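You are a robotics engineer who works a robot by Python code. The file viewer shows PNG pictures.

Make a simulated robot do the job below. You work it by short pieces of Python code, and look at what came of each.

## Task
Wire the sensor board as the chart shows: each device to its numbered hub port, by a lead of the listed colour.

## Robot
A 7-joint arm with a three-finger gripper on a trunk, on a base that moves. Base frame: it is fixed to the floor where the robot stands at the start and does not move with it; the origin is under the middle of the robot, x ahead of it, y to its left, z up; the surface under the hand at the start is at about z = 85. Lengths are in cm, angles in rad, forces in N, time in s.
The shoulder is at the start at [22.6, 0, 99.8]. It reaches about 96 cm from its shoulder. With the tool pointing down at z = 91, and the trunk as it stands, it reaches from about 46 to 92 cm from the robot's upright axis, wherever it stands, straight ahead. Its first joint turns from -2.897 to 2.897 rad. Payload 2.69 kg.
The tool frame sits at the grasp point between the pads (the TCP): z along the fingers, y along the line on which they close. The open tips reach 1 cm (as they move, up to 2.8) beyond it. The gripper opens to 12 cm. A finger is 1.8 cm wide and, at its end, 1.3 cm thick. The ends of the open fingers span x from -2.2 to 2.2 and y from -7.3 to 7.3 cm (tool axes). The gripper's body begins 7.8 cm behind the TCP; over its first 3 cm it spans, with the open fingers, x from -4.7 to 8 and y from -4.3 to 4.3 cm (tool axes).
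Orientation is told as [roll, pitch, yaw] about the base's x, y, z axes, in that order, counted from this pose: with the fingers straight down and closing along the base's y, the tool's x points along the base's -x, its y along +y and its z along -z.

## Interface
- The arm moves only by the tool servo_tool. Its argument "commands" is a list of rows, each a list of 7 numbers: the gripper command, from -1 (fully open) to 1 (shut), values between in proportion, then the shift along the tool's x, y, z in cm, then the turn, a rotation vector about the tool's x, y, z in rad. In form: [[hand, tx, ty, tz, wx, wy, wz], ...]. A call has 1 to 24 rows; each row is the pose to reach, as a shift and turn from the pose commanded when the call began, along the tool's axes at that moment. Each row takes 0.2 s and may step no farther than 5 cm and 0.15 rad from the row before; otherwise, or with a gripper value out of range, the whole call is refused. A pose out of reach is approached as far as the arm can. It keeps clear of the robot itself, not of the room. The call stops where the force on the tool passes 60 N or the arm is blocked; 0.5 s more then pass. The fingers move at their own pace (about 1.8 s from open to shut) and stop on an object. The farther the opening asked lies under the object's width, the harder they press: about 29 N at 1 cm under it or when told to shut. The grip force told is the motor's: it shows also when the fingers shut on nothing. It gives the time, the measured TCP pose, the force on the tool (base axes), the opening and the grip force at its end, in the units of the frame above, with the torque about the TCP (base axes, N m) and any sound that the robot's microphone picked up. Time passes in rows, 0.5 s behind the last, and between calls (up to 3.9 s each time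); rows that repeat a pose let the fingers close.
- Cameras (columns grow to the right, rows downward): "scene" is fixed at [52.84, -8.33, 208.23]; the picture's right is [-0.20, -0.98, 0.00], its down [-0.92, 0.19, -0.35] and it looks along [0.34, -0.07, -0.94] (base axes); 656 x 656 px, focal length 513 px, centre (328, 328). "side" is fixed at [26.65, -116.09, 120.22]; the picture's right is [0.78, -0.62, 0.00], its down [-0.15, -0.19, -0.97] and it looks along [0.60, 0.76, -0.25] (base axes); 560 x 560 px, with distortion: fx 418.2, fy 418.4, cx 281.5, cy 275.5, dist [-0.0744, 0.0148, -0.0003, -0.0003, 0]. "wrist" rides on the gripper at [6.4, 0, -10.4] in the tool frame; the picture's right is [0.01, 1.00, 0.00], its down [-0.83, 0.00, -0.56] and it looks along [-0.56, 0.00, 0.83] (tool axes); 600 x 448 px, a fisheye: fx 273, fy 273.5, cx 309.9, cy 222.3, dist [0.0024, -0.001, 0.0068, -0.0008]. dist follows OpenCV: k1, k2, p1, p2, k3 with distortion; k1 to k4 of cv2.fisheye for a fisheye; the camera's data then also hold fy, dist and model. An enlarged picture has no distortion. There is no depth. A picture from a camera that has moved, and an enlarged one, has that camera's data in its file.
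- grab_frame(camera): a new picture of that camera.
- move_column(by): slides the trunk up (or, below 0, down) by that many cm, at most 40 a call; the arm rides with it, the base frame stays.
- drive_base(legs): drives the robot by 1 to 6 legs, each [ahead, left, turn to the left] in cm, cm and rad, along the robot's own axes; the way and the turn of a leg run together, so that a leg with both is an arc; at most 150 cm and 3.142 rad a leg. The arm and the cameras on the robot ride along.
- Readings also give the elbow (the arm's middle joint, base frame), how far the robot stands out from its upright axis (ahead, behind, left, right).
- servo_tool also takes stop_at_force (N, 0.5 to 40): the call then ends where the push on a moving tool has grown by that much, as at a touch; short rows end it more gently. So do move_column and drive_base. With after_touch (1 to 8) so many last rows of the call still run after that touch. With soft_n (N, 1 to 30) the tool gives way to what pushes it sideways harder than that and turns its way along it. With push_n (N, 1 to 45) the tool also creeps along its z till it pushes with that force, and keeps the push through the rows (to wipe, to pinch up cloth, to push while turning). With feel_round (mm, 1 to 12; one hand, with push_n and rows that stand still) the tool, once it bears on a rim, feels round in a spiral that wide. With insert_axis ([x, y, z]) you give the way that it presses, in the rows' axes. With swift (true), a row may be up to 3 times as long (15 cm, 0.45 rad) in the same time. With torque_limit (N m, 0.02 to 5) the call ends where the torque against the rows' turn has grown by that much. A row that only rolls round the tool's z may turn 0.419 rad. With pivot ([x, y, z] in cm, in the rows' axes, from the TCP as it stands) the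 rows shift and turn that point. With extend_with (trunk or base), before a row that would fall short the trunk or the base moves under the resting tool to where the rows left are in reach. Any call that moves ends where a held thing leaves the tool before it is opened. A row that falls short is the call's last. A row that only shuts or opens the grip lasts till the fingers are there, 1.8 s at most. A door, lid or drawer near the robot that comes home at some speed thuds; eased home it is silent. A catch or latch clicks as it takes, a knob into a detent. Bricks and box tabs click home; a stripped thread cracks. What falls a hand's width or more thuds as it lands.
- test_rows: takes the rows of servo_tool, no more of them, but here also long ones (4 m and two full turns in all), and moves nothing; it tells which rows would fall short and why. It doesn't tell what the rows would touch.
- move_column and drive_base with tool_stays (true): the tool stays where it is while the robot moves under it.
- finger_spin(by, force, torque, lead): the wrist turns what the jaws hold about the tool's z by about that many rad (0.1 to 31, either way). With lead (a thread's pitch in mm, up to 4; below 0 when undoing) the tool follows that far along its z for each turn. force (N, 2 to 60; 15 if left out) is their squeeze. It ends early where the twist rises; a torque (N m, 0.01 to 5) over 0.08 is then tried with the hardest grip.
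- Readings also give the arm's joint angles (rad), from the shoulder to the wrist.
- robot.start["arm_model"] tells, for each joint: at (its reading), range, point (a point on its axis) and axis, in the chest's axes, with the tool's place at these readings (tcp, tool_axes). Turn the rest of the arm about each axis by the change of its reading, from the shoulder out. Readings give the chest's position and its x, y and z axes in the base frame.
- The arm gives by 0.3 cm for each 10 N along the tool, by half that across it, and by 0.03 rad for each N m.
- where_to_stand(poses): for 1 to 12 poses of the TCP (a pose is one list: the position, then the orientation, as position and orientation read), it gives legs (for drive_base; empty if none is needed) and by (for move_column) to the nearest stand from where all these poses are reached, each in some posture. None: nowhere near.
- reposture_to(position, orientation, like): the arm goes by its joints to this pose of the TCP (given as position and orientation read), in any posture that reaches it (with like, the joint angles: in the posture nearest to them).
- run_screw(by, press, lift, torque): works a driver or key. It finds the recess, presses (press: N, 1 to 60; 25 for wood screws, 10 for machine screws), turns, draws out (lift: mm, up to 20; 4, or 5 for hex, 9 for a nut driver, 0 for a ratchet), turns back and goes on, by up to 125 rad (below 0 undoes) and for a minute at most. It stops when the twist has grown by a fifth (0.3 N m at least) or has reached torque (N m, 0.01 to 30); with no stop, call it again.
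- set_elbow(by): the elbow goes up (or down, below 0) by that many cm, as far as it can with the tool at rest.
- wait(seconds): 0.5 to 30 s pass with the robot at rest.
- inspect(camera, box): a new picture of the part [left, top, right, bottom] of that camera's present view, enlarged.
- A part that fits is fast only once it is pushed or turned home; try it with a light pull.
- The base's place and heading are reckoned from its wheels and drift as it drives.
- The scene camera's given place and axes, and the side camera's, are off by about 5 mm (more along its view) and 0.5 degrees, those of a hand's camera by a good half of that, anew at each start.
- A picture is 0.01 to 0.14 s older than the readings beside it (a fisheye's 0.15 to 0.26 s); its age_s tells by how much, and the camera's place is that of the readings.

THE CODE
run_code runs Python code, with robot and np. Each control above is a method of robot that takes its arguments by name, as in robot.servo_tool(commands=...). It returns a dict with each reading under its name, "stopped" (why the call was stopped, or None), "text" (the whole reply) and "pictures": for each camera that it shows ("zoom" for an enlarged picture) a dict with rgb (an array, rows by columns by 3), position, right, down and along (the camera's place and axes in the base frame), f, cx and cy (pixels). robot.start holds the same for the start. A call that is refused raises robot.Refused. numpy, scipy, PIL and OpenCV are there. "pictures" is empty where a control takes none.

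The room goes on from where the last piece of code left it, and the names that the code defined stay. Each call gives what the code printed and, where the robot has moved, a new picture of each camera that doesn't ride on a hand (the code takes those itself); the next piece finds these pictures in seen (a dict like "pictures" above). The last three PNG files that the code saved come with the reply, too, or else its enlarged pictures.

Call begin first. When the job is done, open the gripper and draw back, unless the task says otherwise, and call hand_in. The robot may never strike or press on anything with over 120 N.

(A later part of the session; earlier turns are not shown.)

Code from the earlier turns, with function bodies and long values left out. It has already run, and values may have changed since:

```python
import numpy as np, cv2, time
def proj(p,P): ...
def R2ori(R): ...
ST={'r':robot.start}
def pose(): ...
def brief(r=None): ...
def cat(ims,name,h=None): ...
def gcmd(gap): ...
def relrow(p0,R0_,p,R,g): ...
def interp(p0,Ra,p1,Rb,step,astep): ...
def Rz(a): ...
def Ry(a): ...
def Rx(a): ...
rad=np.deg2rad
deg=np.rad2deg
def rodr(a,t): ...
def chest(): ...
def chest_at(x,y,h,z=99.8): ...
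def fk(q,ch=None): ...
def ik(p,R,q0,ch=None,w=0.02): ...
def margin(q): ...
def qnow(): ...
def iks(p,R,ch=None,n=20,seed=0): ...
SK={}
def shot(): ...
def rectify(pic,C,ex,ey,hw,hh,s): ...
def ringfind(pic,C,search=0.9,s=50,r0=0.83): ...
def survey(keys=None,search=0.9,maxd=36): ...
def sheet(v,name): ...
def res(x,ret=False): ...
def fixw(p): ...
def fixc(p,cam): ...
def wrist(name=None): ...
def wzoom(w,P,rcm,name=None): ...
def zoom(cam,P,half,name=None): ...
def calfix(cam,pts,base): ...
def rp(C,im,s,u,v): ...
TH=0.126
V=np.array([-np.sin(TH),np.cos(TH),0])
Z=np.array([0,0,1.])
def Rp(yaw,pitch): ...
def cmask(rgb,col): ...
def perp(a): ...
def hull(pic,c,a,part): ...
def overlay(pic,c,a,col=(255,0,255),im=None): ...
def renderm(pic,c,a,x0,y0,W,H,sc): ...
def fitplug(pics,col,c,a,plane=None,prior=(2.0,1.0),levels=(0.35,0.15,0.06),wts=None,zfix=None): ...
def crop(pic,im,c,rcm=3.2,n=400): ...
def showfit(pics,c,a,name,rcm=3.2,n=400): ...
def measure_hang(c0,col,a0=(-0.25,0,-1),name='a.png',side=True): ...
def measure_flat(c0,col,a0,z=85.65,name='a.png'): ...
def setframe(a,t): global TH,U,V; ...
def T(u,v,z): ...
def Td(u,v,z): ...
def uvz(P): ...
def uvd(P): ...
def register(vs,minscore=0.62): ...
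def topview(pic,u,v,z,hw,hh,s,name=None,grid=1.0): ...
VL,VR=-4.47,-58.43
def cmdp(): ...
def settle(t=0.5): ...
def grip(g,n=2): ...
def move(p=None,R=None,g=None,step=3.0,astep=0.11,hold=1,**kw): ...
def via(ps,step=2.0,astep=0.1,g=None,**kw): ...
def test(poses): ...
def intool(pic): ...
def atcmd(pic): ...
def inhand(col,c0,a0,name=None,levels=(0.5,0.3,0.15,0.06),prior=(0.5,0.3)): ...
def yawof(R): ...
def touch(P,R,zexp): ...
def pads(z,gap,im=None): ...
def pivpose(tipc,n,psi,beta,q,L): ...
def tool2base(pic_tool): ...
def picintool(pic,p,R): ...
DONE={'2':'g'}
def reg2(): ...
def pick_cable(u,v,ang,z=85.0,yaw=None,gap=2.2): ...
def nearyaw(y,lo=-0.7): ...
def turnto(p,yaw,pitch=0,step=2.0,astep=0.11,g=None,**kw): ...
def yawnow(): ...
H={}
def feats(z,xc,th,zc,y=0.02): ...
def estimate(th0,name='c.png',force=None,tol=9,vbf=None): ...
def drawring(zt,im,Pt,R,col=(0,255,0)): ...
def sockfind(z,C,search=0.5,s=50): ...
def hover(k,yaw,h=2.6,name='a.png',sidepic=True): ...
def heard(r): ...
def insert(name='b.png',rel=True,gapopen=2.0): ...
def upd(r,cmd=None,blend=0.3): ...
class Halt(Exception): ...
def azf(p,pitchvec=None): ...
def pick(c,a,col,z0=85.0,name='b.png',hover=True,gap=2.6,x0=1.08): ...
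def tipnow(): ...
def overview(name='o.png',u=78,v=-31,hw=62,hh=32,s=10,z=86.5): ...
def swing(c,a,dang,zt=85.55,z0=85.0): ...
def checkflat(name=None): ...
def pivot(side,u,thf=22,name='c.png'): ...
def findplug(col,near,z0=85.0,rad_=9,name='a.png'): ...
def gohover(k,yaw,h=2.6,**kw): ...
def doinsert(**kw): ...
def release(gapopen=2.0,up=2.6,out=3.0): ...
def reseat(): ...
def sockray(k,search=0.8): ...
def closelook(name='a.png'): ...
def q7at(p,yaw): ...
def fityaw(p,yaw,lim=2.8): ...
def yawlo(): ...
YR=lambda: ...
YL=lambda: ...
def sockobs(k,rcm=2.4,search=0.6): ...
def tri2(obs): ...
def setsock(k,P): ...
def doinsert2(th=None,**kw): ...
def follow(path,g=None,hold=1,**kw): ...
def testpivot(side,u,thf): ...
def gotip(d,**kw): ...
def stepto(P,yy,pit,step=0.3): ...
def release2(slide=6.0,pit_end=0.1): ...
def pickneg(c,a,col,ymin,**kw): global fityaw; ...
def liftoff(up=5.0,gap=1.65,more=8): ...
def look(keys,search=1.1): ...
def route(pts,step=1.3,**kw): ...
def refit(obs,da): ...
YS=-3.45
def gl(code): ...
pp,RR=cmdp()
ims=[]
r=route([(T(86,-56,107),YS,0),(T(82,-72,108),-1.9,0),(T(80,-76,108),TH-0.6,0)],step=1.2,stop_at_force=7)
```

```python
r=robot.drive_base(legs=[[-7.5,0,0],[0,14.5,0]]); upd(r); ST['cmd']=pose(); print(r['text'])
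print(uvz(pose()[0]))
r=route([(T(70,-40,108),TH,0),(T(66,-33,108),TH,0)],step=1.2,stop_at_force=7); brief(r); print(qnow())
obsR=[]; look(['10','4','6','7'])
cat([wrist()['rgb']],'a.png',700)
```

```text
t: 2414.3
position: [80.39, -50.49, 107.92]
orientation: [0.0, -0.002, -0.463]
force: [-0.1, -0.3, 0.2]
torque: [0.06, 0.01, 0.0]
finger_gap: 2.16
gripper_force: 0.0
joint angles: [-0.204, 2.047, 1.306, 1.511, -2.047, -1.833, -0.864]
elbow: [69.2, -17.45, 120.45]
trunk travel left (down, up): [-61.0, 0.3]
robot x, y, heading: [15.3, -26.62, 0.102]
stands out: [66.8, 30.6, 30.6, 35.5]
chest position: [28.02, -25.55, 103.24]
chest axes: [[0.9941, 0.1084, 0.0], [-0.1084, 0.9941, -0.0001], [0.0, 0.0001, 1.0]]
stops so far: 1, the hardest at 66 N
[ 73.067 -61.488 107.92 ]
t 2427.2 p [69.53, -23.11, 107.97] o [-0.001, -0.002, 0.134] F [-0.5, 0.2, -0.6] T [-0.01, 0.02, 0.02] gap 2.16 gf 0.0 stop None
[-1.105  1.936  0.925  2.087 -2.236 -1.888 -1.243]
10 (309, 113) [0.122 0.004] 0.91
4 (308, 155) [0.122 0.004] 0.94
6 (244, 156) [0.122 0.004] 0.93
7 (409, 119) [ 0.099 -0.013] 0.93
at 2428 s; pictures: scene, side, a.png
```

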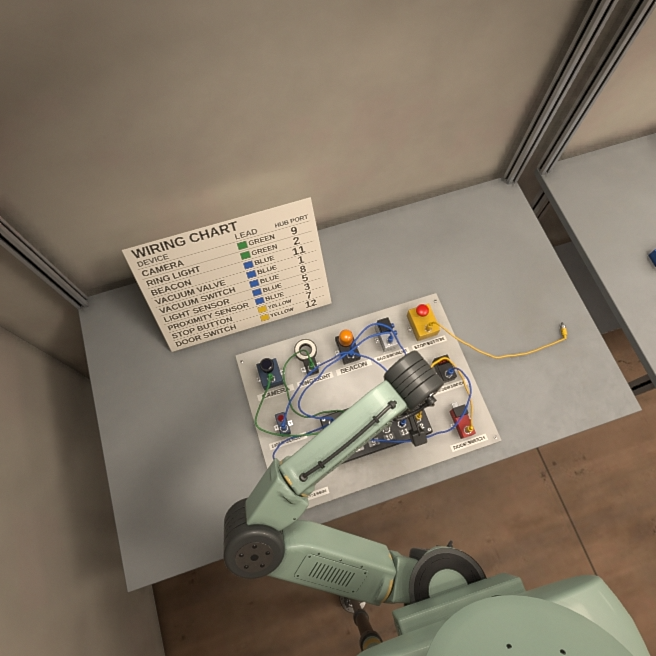

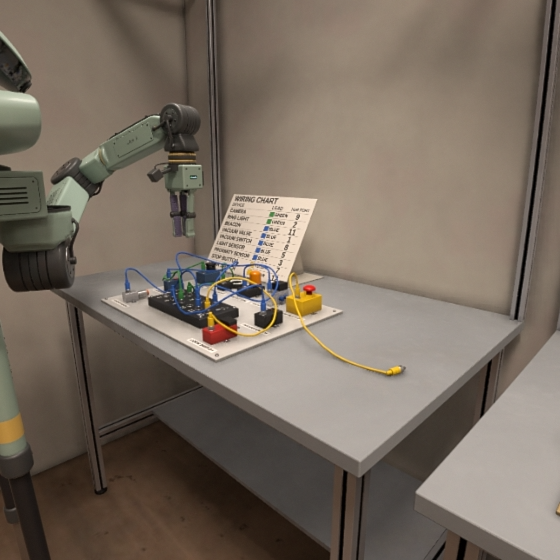

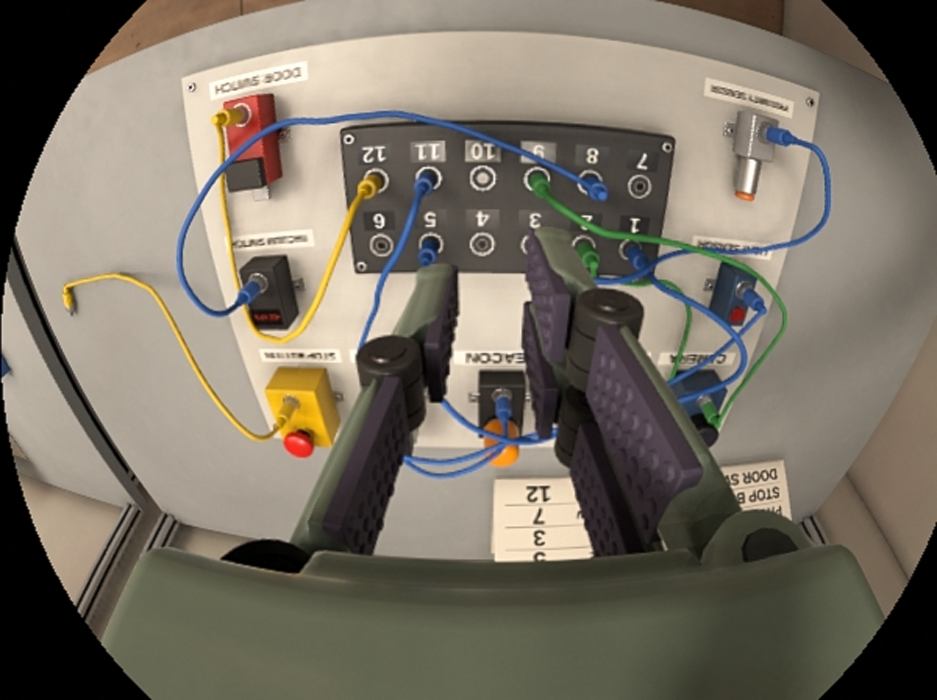

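```python
refit(obsR,0.0)
H.update(x0=1.0,zq=2.22)
for u_ in (56.5,65,79.5): print(u_,testpivot('R',u_,17))
zs=robot.inspect(camera='side',box=[180,245,330,395])['pictures']['zoom']
zc=robot.inspect(camera='scene',box=[390,280,570,460])['pictures']['zoom']
def handbox(z_,u_,col):
    im=z_['rgb']
    p_,R_=pivpose(T(u_,VR-0.27,85.36),V,rad(65),rad(25),np.array([0.85,0,2.22]),2.18)
    for x0_,x1_,y_,za,zb in [(-4.7,4.3,4.3,-7.8,-13),(4.3,8,2.5,-8.5,-12),(-2.2,2.2,2.2,2.8,-7.8)]:
        cs=[p_+R_@np.array([x,y,zz]) for x in (x0_,x1_) for y in (-y_,y_) for zz in (za,zb)]
        for i in range(8):
            for j in range(i+1,8):
                if bin(i^j).count('1')==1:
                    A1=proj(z_,cs[i]);B1=proj(z_,cs[j]); cv2.line(im,(int(A1[0]),int(A1[1])),(int(B1[0]),int(B1[1])),col,1)
for z_ in (zs,zc):
    z_['rgb']=np.ascontiguousarray(z_['rgb']).copy()
    handbox(z_,56.5,(255,0,255)); handbox(z_,79.5,(0,255,255))
cat([zs,zc],'a.png',900)
```

```text
frame 0.009337760811494674 [-0.19   0.592] [[0.01, 0.0], [0.01, 0.0], [0.01, 0.0], [-0.02, -0.01]]
56.5 every row is in reach
65 every row is in reach
79.5 every row is in reach
at 2428 s; pictures: scene, side, a.png
```

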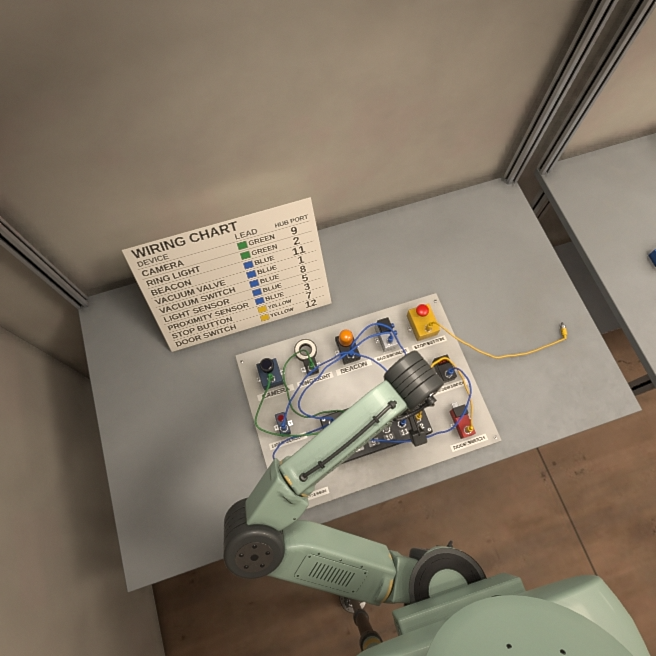

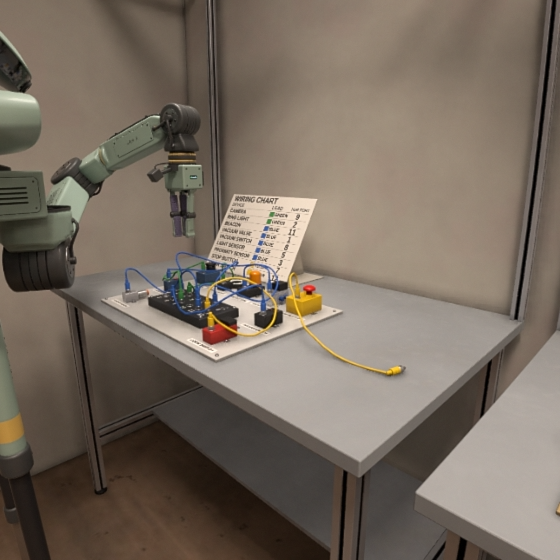

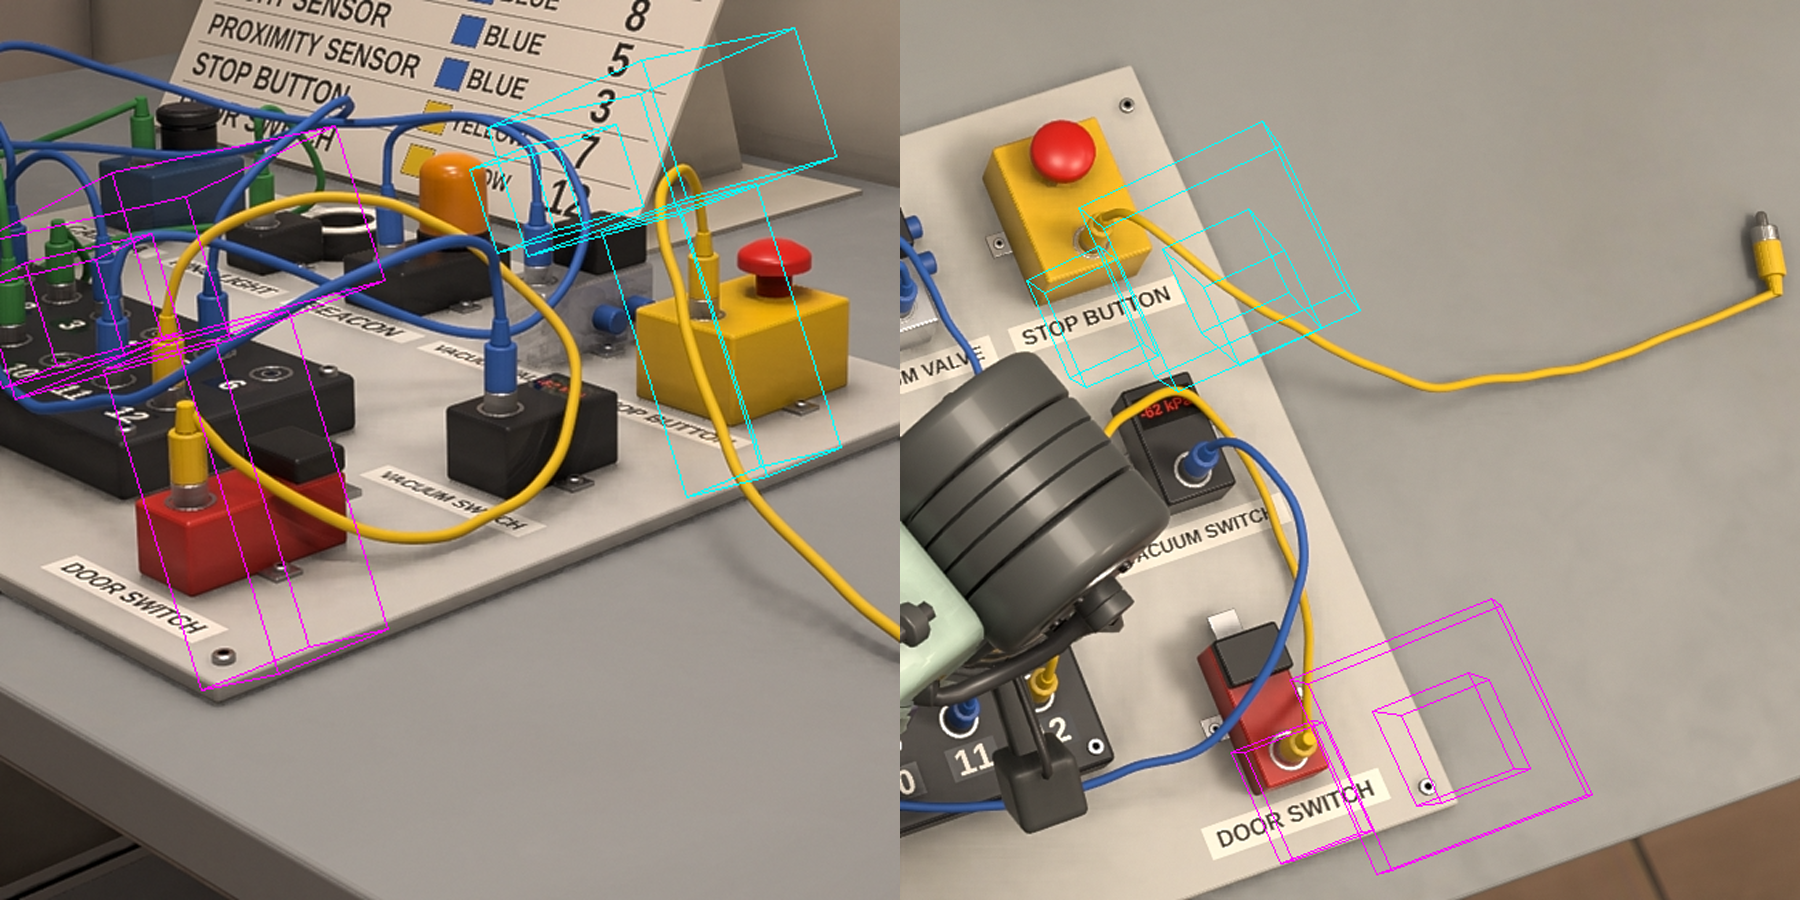

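```python
r=route([(T(68,-55,108),TH-0.8,0),(T(70,-74,106),-2.0,0),(T(73,-84,97),-2.9,0)],step=1.3,stop_at_force=7); brief(r); settle(); print(qnow())
c,a=findplug('y',T(76,-86,85.6),rad_=7)
```

```text
t 2451.2 p [83.55, -72.84, 96.99] o [-0.001, -0.005, -2.894] F [-0.8, 0.4, 1.1] T [-0.01, 0.01, 0.03] gap 2.16 gf 0.0 stop None
[ 0.503  1.777  1.405  0.826 -1.614 -1.831  1.653]
found [ 74.839 -85.071  85.651] [ 0.946 -0.325 -0.004] [0.84]
at 2452 s; pictures: scene, side, a.png
```

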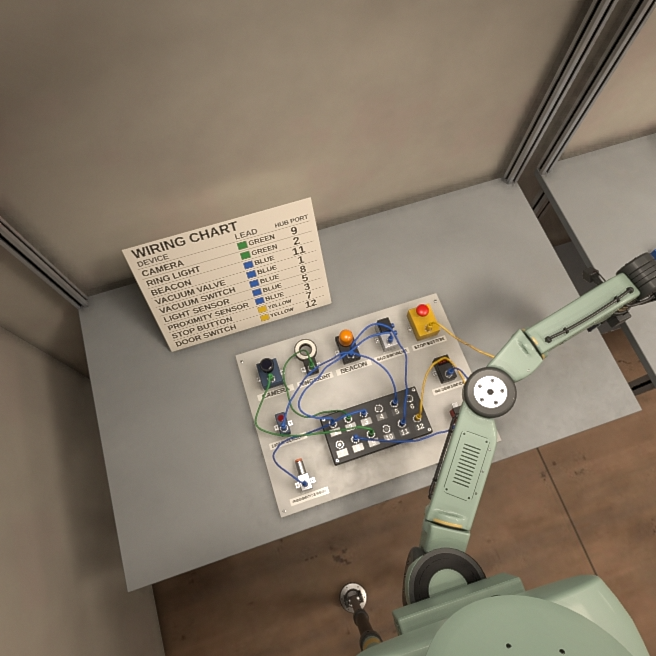

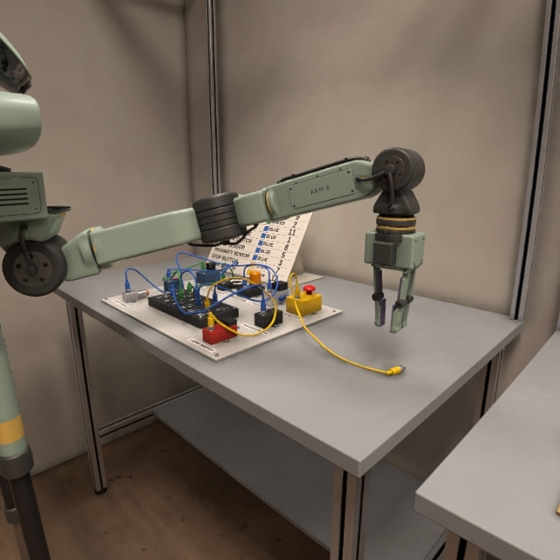

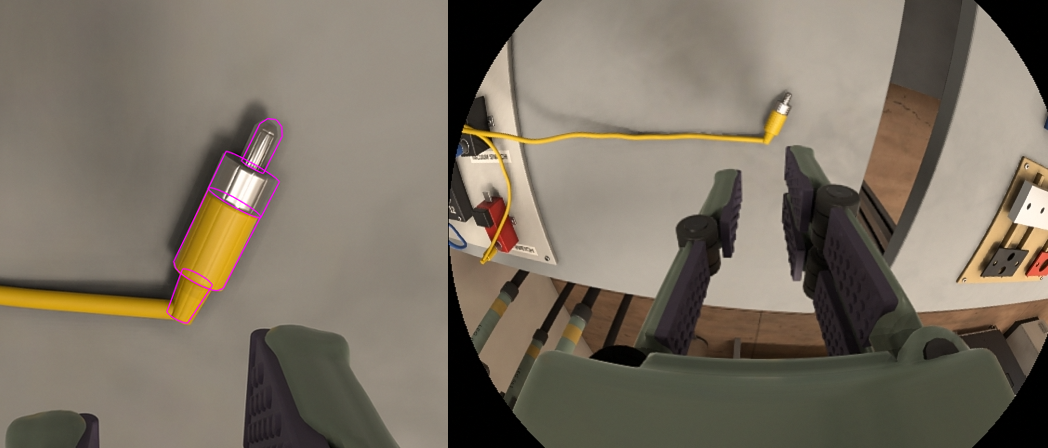

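```python
c,a=swing(c,a,-1.55)
print(uvz(c),uvd(a),yawnow(),qnow())
yaw=np.arctan2(-a[1],-a[0]); print(yaw,q7at(c+Z*3,yaw))
r=route([(c-a*2.5+Z*10,min(yaw,1.2)-1.3,0),(c-a*2.5+Z*10,min(yaw,1.2),0)],step=1.0,stop_at_force=7); settle(); print(qnow())
c,a=findplug('y',c,rad_=6)
```

```text
[ 71.962 -86.515  85.65 ] [-0.305 -0.952  0.   ] -1.7467293021641952 [ 0.613  1.724  1.438  0.709 -1.571 -1.777  0.524]
1.3963380048803433 -2.6551521616283784
[ 0.49   1.759  1.431  0.864 -1.625 -1.799 -2.464]
found [ 71.528 -86.74   85.649] [-0.009 -1.    -0.002] [0.95]
at 2476 s; pictures: scene, side, a.png
```

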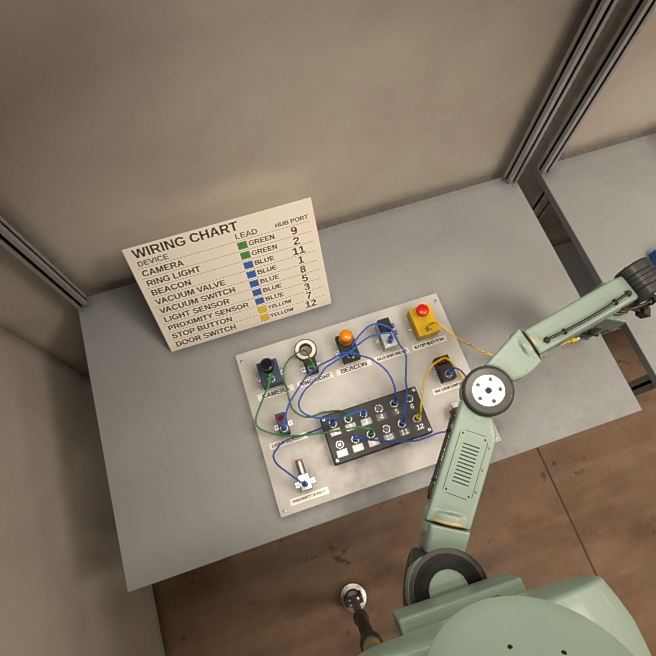

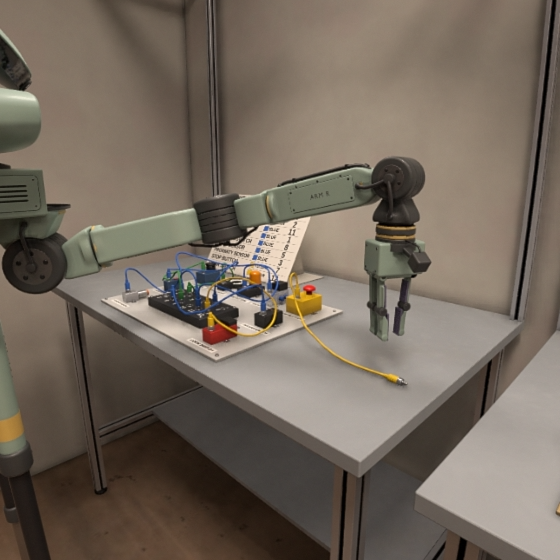

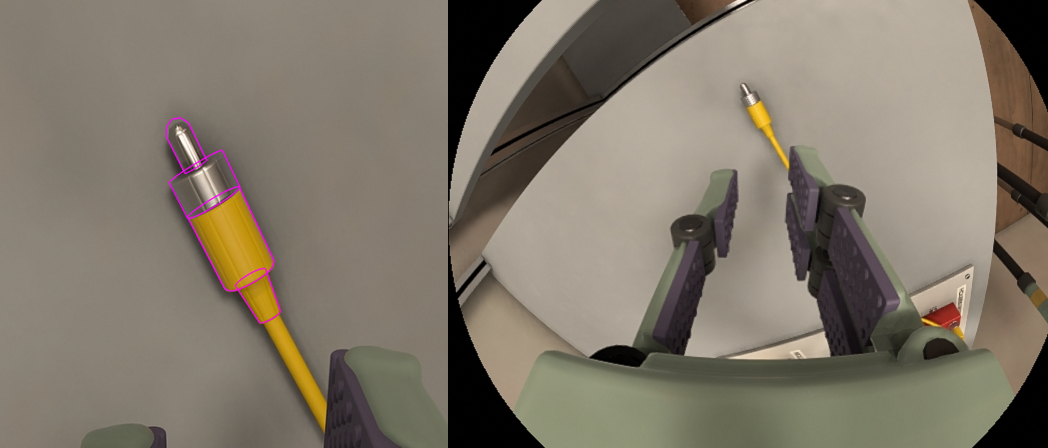

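```python
print([j['range'] for j in robot.start['arm_model']['joints']] if 'joints' in robot.start['arm_model'] else robot.start['arm_model'])
yaw=np.arctan2(-a[1],-a[0]); print(yaw)
yw=min(yaw,1.62); Pq=c-1.05*a; Pq[2]=0; Rq=Rp(yw,0)
t=test([(Pq+Z*92,Rq),(Pq+Z*87.8,Rq)])['text']; print(t)
if 'every row' in t:
    r=turnto(Pq+Z*90.8,yw,0,step=0.8,stop_at_force=7); settle(); print(qnow())
    c,a=findplug('y',c,rad_=3)
```

```text
{'at': [-0.95609, 2.1026, 0.9067, 1.76156, 0.8491, 2.00992, 1.982], 'range': [[-2.86234, 2.86234], [-1.15192, 2.16421], [-2.56563, 2.56563], [0.03491, 2.56563], [-2.86234, 2.86234], [-2.00713, 2.00713], [-3.00197, 3.00197]], 'point': [[10.0, 0.0, 10.0], [10.0, 0.0, 0.0], [15.37, 7.6, 5.48], [29.53, 22.84, 20.13], [35.71, 15.25, 27.14], [44.54, -5.08, 37.56], [44.55, -5.07, 30.56]], 'axis': [[0.0, 0.0, -1.0], [0.8169, -0.5768, 0.0], [0.4971, 0.7041, 0.5071], [0.7338, -0.0292, -0.6787], [0.3605, -0.8301, 0.4255], [0.9171, 0.3987, 0.001], [0.001, 0.0001, -1.0]], 'slides': [False, False, False, False, False, False, False], 'tcp': [44.56, -5.07, 14.02], 'tool_axes': [[-1.0, 0.001, -0.001], [0.001, 1.0, 0.0001], [0.001, 0.0001, -1.0]]}
1.696862423707488
every row is in reach
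[ 0.515  1.7    1.477  0.88  -1.613 -1.728 -2.915]
found [ 71.604 -86.663  85.649] [-0.006 -1.    -0.003] [0.94]
at 2479 s; pictures: scene, side, a.png
```

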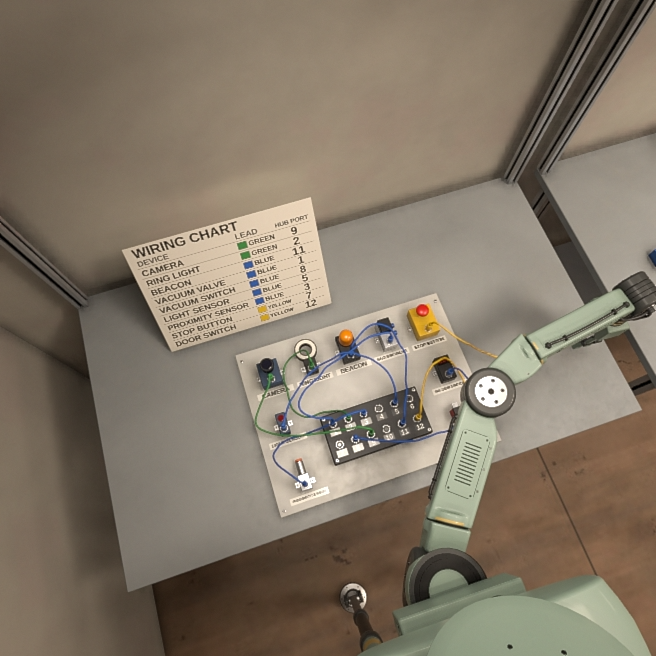

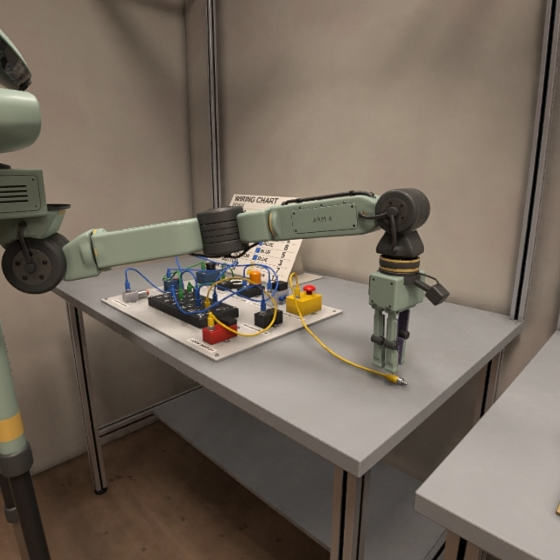

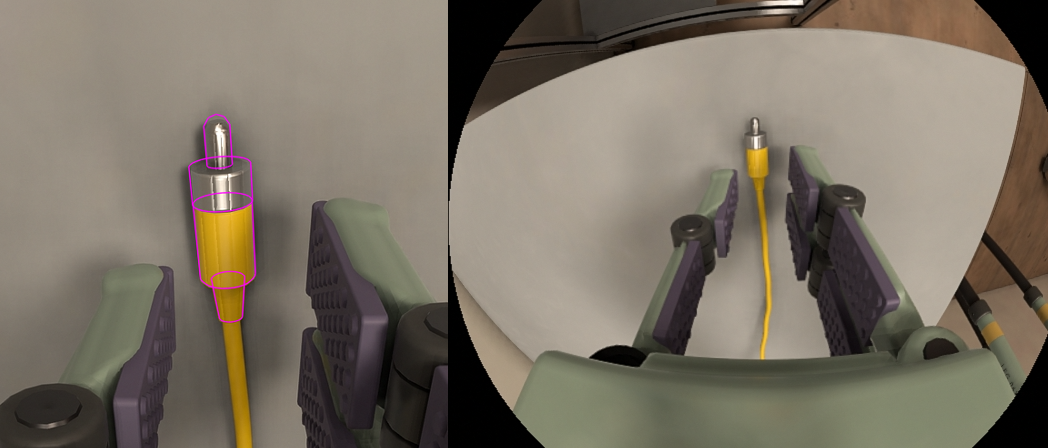

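```python
yw=1.65; Pq=c-1.05*a; Pq[2]=0; Rq=Rp(yw,0)
grip(gcmd(2.0),2)
move(Pq+Z*89.3,Rq,step=0.6,stop_at_force=6)
for z in [88.3,88.0,87.87,87.77,87.67,87.57]:
    r=move(Pq+Z*z,Rq,step=0.3,hold=3,stop_at_force=6)
    F=np.array(r.get('mean force',r['force']))
    print(z,uvz(pose()[0]).round(2),uvd(F).round(1),r['stopped'],round(qnow()[6],2))
    if F[2]>1.0 or r['stopped']: break
r=move(Pq+Z*(z+0.12),Rq,step=0.3,hold=2)
r=grip(gcmd(1.0),3); r=grip(gcmd(0.6),3); brief(r)
H.update(col='y',x0=1.05,zq=2.22)
r=move(Pq+Z*90.4,Rp(1.6,0),step=0.4,hold=2); brief(r); settle()
checkflat('a.png')
```

```text
88.3 [ 71.66 -85.66  88.23] [-0.   0.   0.2] None -2.95
88.0 [ 71.5  -85.66  88.02] [ 0.1  0.3 -0.1] None -2.96
87.87 [ 71.63 -85.72  87.98] [0.2 0.2 0.2] None -2.96
87.77 [ 71.62 -85.57  87.83] [ 0.1 -0.   0.1] None -2.97
87.67 [ 71.62 -85.57  87.82] [ 0.5 -0.1  1.9] None -2.96
t 2488.8 p [82.32, -74.52, 87.82] o [0.0, -0.001, 1.651] F [0.9, -0.4, 1.0] T [-0.04, 0.01, 0.03] gap 1.3 gf 15.0 stop None
t 2490.7 p [82.31, -74.55, 90.39] o [-0.001, -0.001, 1.603] F [0.4, 0.1, -0.4] T [0.03, 0.01, 0.01] gap 1.3 gf 15.3 stop None
check [0.997 0.014 2.22 ] [ 1.    -0.021  0.   ] [0.94] gap 1.3
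at 2491 s; pictures: scene, side, a.png
```

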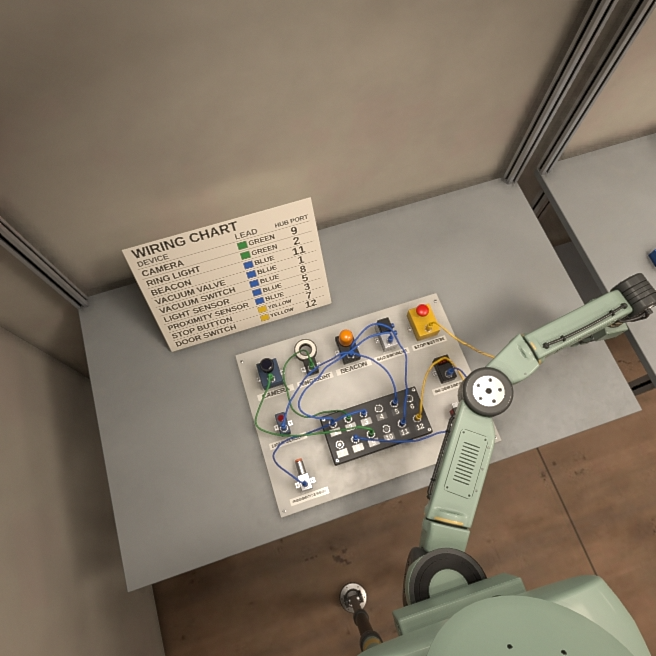

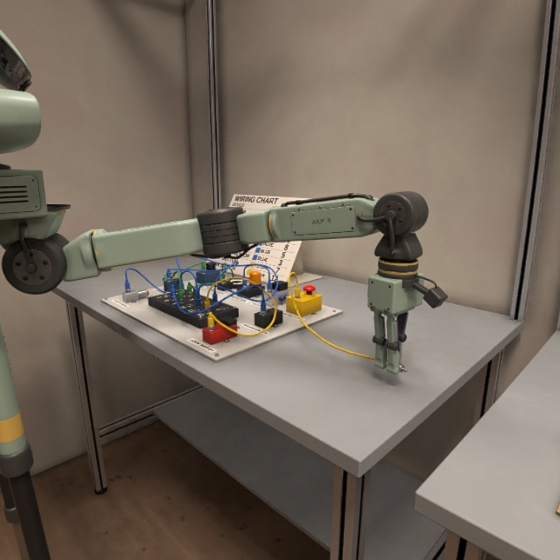

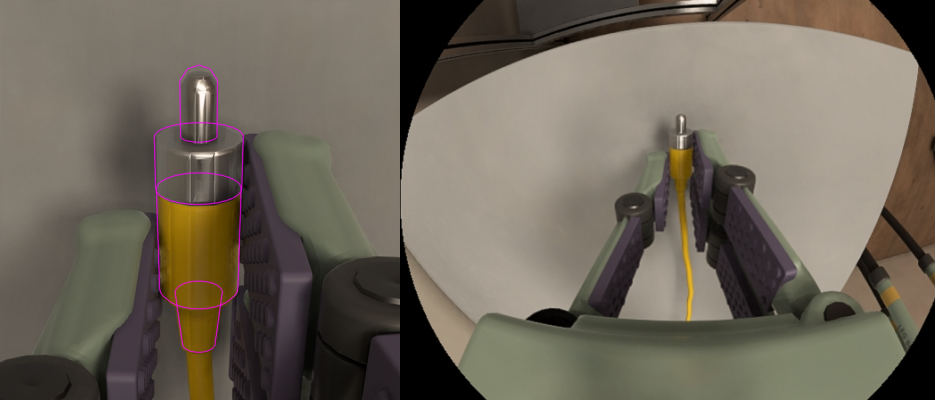

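```python
grip(1,2)
r=route([(T(69,-82,94),1.2,0),(T(63,-77,96),0.3,0),(T(59,-70,96),-0.6,0),(T(57.2,-65,95),YR(),0)],step=1.0,stop_at_force=7); brief(r); settle()
print(qnow()); checkflat('a.png'); print(testpivot('R',57.0,17))
```

```text
t 2505.3 p [65.3, -56.14, 94.93] o [0.003, -0.004, -1.439] F [0.3, 0.4, -1.2] T [-0.04, 0.04, 0.0] gap 1.3 gf 29.2 stop None
[-0.07   1.775  1.293  2.011 -1.874 -1.724 -0.445]
check [ 0.987 -0.005  2.22 ] [ 0.998 -0.057  0.   ] [0.92] gap 1.3
every row is in reach
at 2506 s; pictures: scene, side, a.png
```

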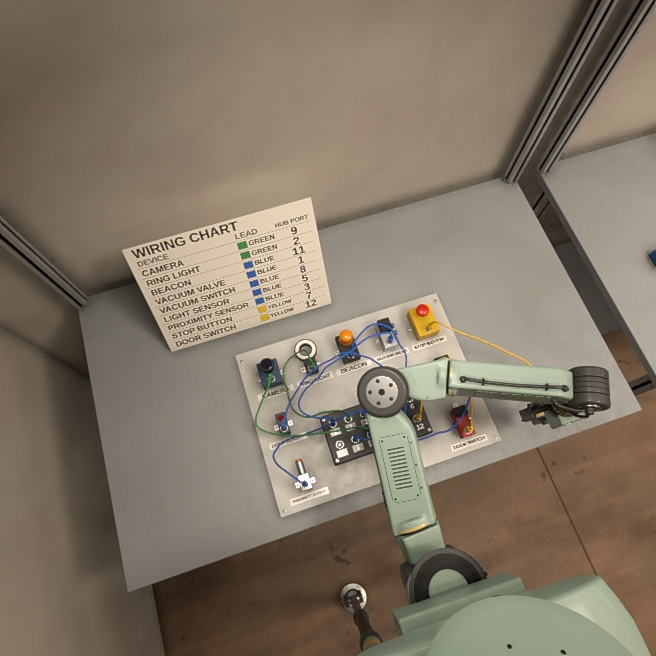

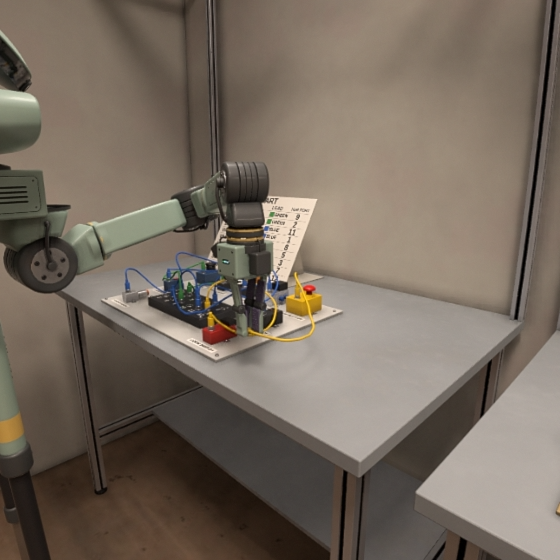

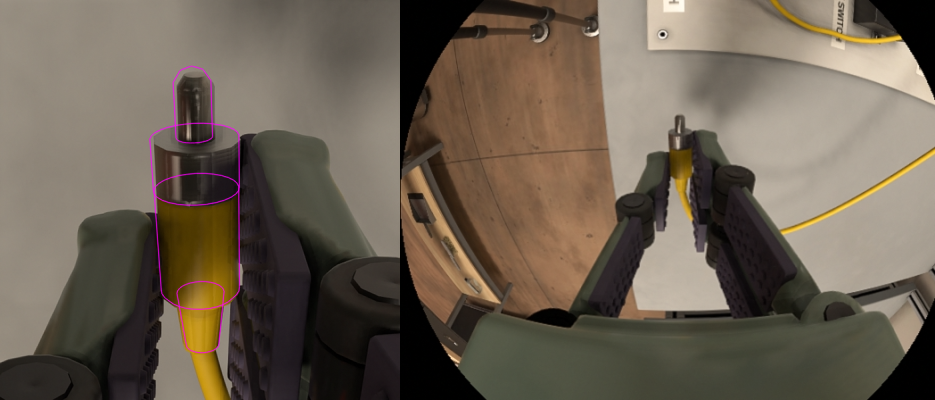

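```python
_=pivot('R',57.2,thf=16); brief(); print(deg(H['th']),H['tip'])
cat([robot.inspect(camera='side',box=[180,245,330,395])['pictures']['zoom'],wrist()['rgb']],'a.png',650)
```

```text
check [0.984 0.    2.22 ] [ 0.999 -0.053  0.   ] [0.92] gap 1.3
pivot F [1.7, -5.1, 1.8] [-1.1, -2.7, 1.5]
gap 1.3 16.1
boundary 256.5 cone base 385.5 theta meas 12.8 used 12.8 c [0.842 0.02  2.351] tip [1.352 0.02  4.593]
t 2520.9 p [64.56, -50.54, 93.9] o [-0.003, -0.28, -1.435] F [0.4, 0.3, 0.2] T [0.01, 0.01, -0.03] gap 1.3 gf 16.1 stop None
12.83172730894993 [1.352 0.02  4.593]
at 2521 s; pictures: scene, side, b2.png, c.png, a.png
```

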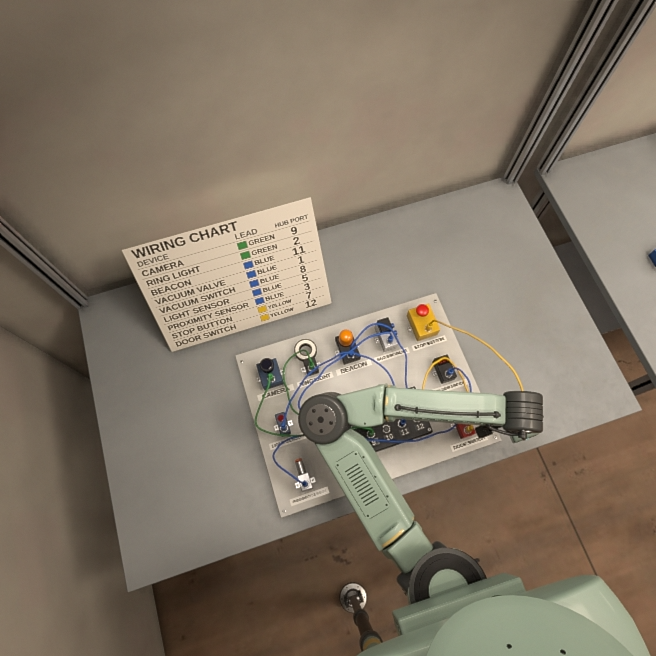

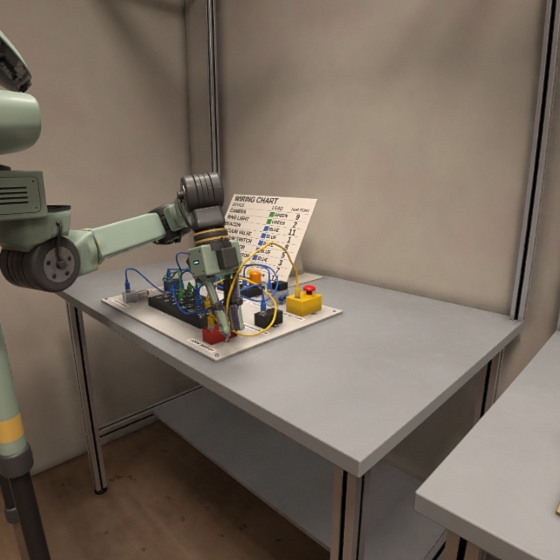

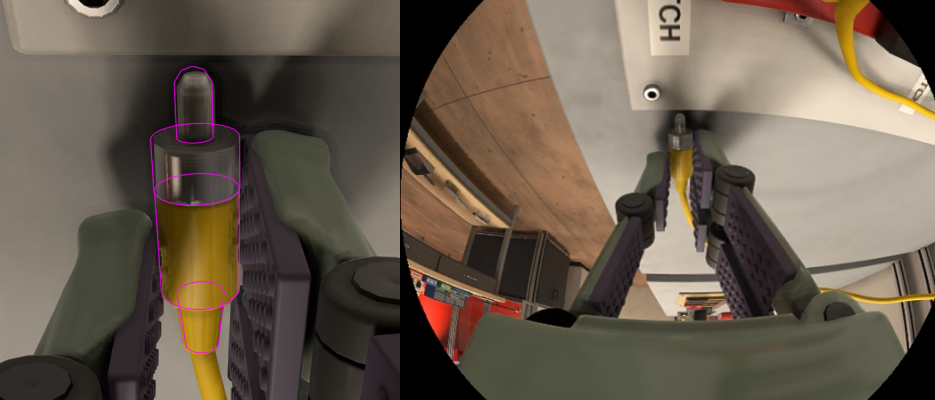

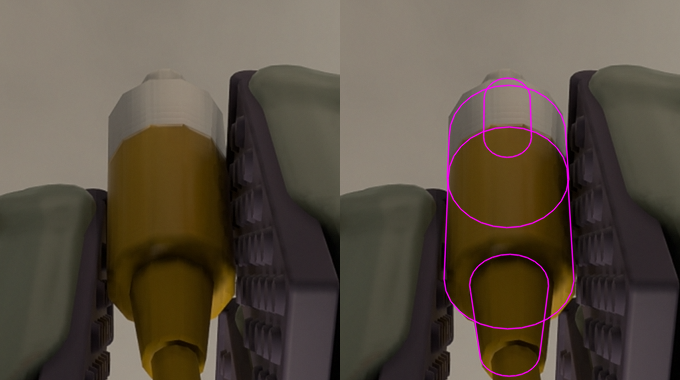

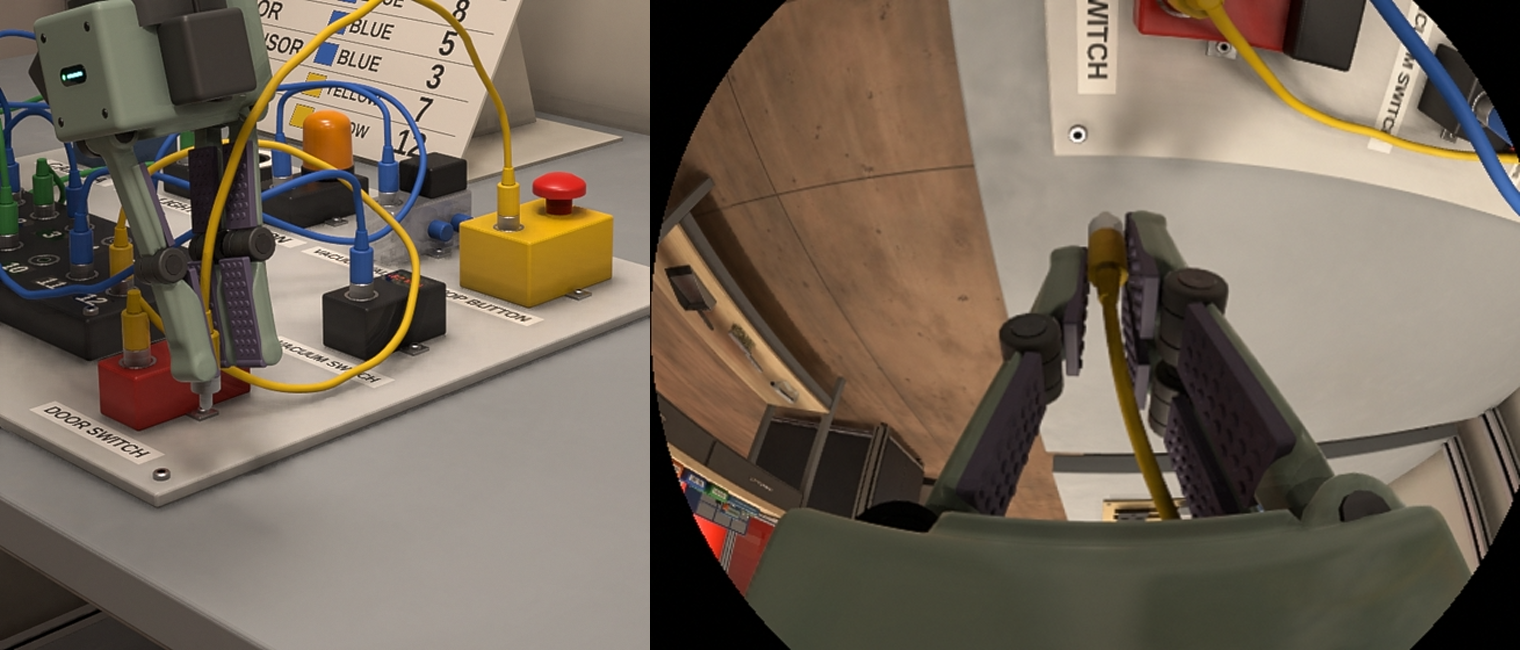

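```python
grip(1,2)
th=H['th']
r=route([(T(57.5,-60,100),yawnow(),-0.15),(T(60,-58,107),-1.0,-0.1),(T(64,-45,108),TH-0.4,-0.15),(T(65,-32,107.5),TH,-th),(T(64,-24.5,105.5),TH,-th)],step=1.0,stop_at_force=6); brief(r); settle(); print(qnow())
estimate(deg(th),tol=5)
cat([robot.inspect(camera='side',box=[110,200,330,370])['pictures']['zoom'],wrist()['rgb']],'a.png',650)
```

```text
t 2543.3 p [66.41, -15.17, 105.49] o [0.002, -0.223, 0.137] F [-0.6, -0.7, -0.4] T [-0.01, 0.03, -0.01] gap 1.3 gf 28.7 stop None
[-1.497  1.845  0.822  2.32  -2.11  -1.763 -1.026]
boundary 255.5 cone base 387.5 theta meas 14.1 used 14.1 c [0.851 0.02  2.35 ] tip [1.412 0.02  4.58 ]
at 2544 s; pictures: scene, side, c.png, a.png
```

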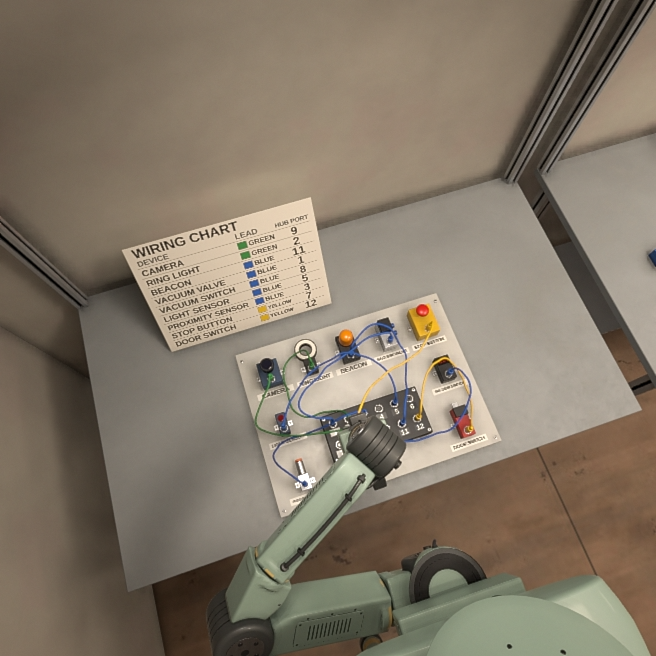

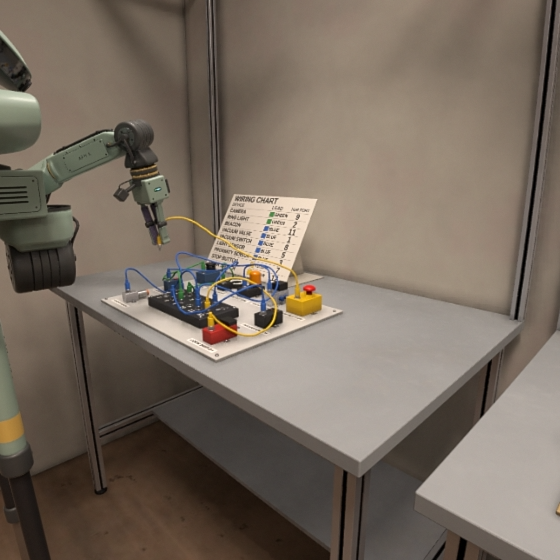

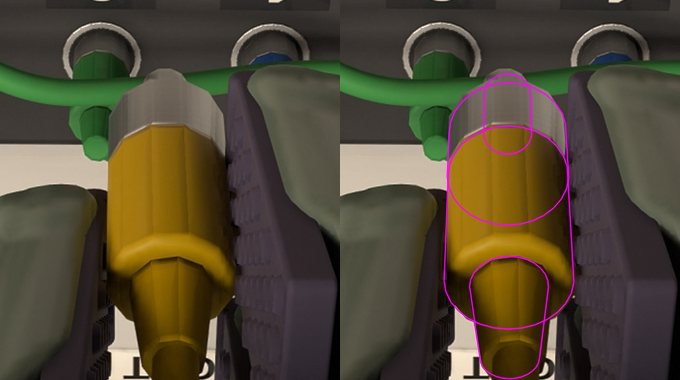

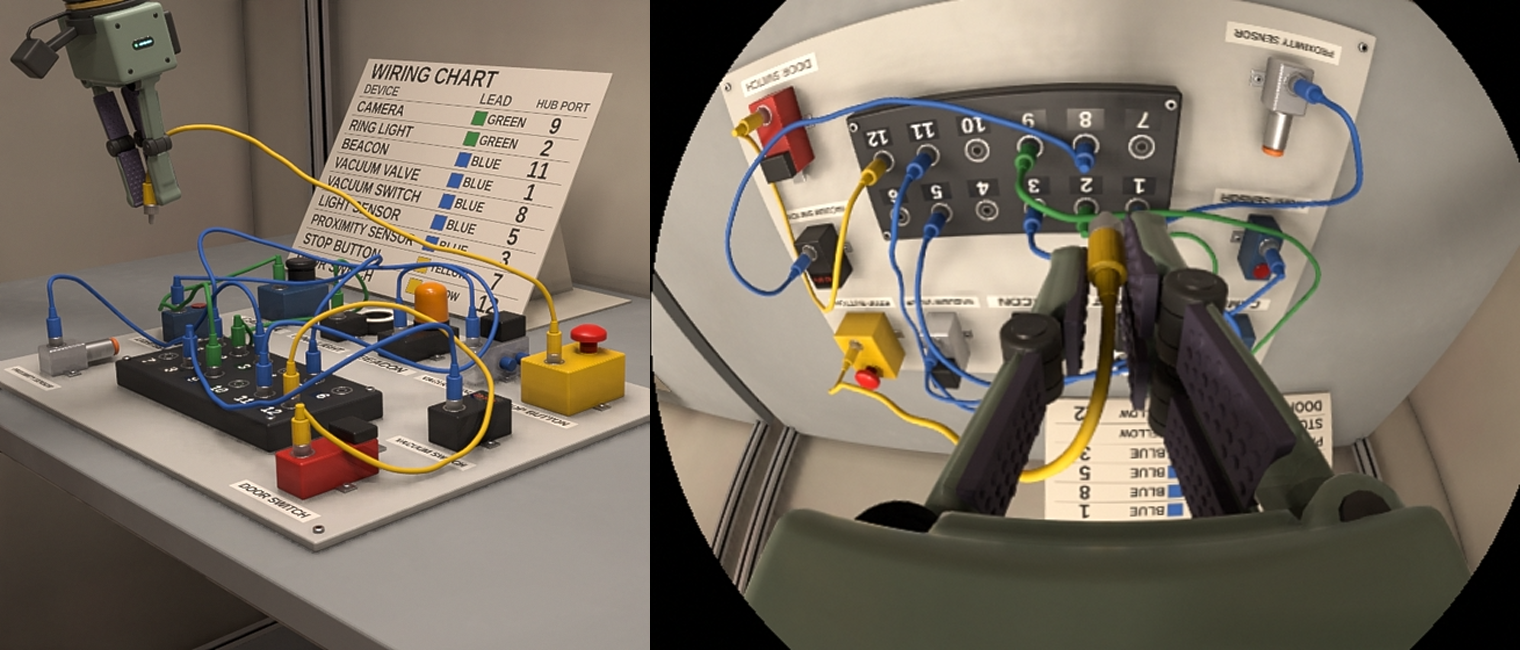

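```python
th=H['th']; Ri=Rp(TH,-th); tip=H['tip']+[0.06,-0.02,0]; S7=SK['7']
Ps=[]
for du,dv,dz in [(0,0,10.0),(0,0,7.0)]:
    r=move(S7+Td(du,dv,dz)-Ri@tip,Ri,step=0.6,stop_at_force=6,hold=2); F=np.array(r.get('mean force',r['force'])); print(uvd(F).round(1),r['stopped']); settle()
    if r['stopped']: raise Halt('touch')
    z_,P=sockobs('7'); Ps.append(P)
im=z_['rgb'].copy(); q_=proj(z_,P); cv2.circle(im,(int(q_[0]),int(q_[1])),3,(255,0,255),-1)
cat([im,robot.inspect(camera='side',box=[130,235,220,325])['pictures']['zoom'],wrist()['rgb']],'a.png',560)
```

```text
[-0.2 -0.1 -0.6] None
7 off [-0.04   0.005  0.   ] score 0.93
[ 0.3 -0.1 -0.3] None
7 off [0.003 0.02  0.   ] score 0.93
at 2549 s; pictures: scene, side, a.png
```

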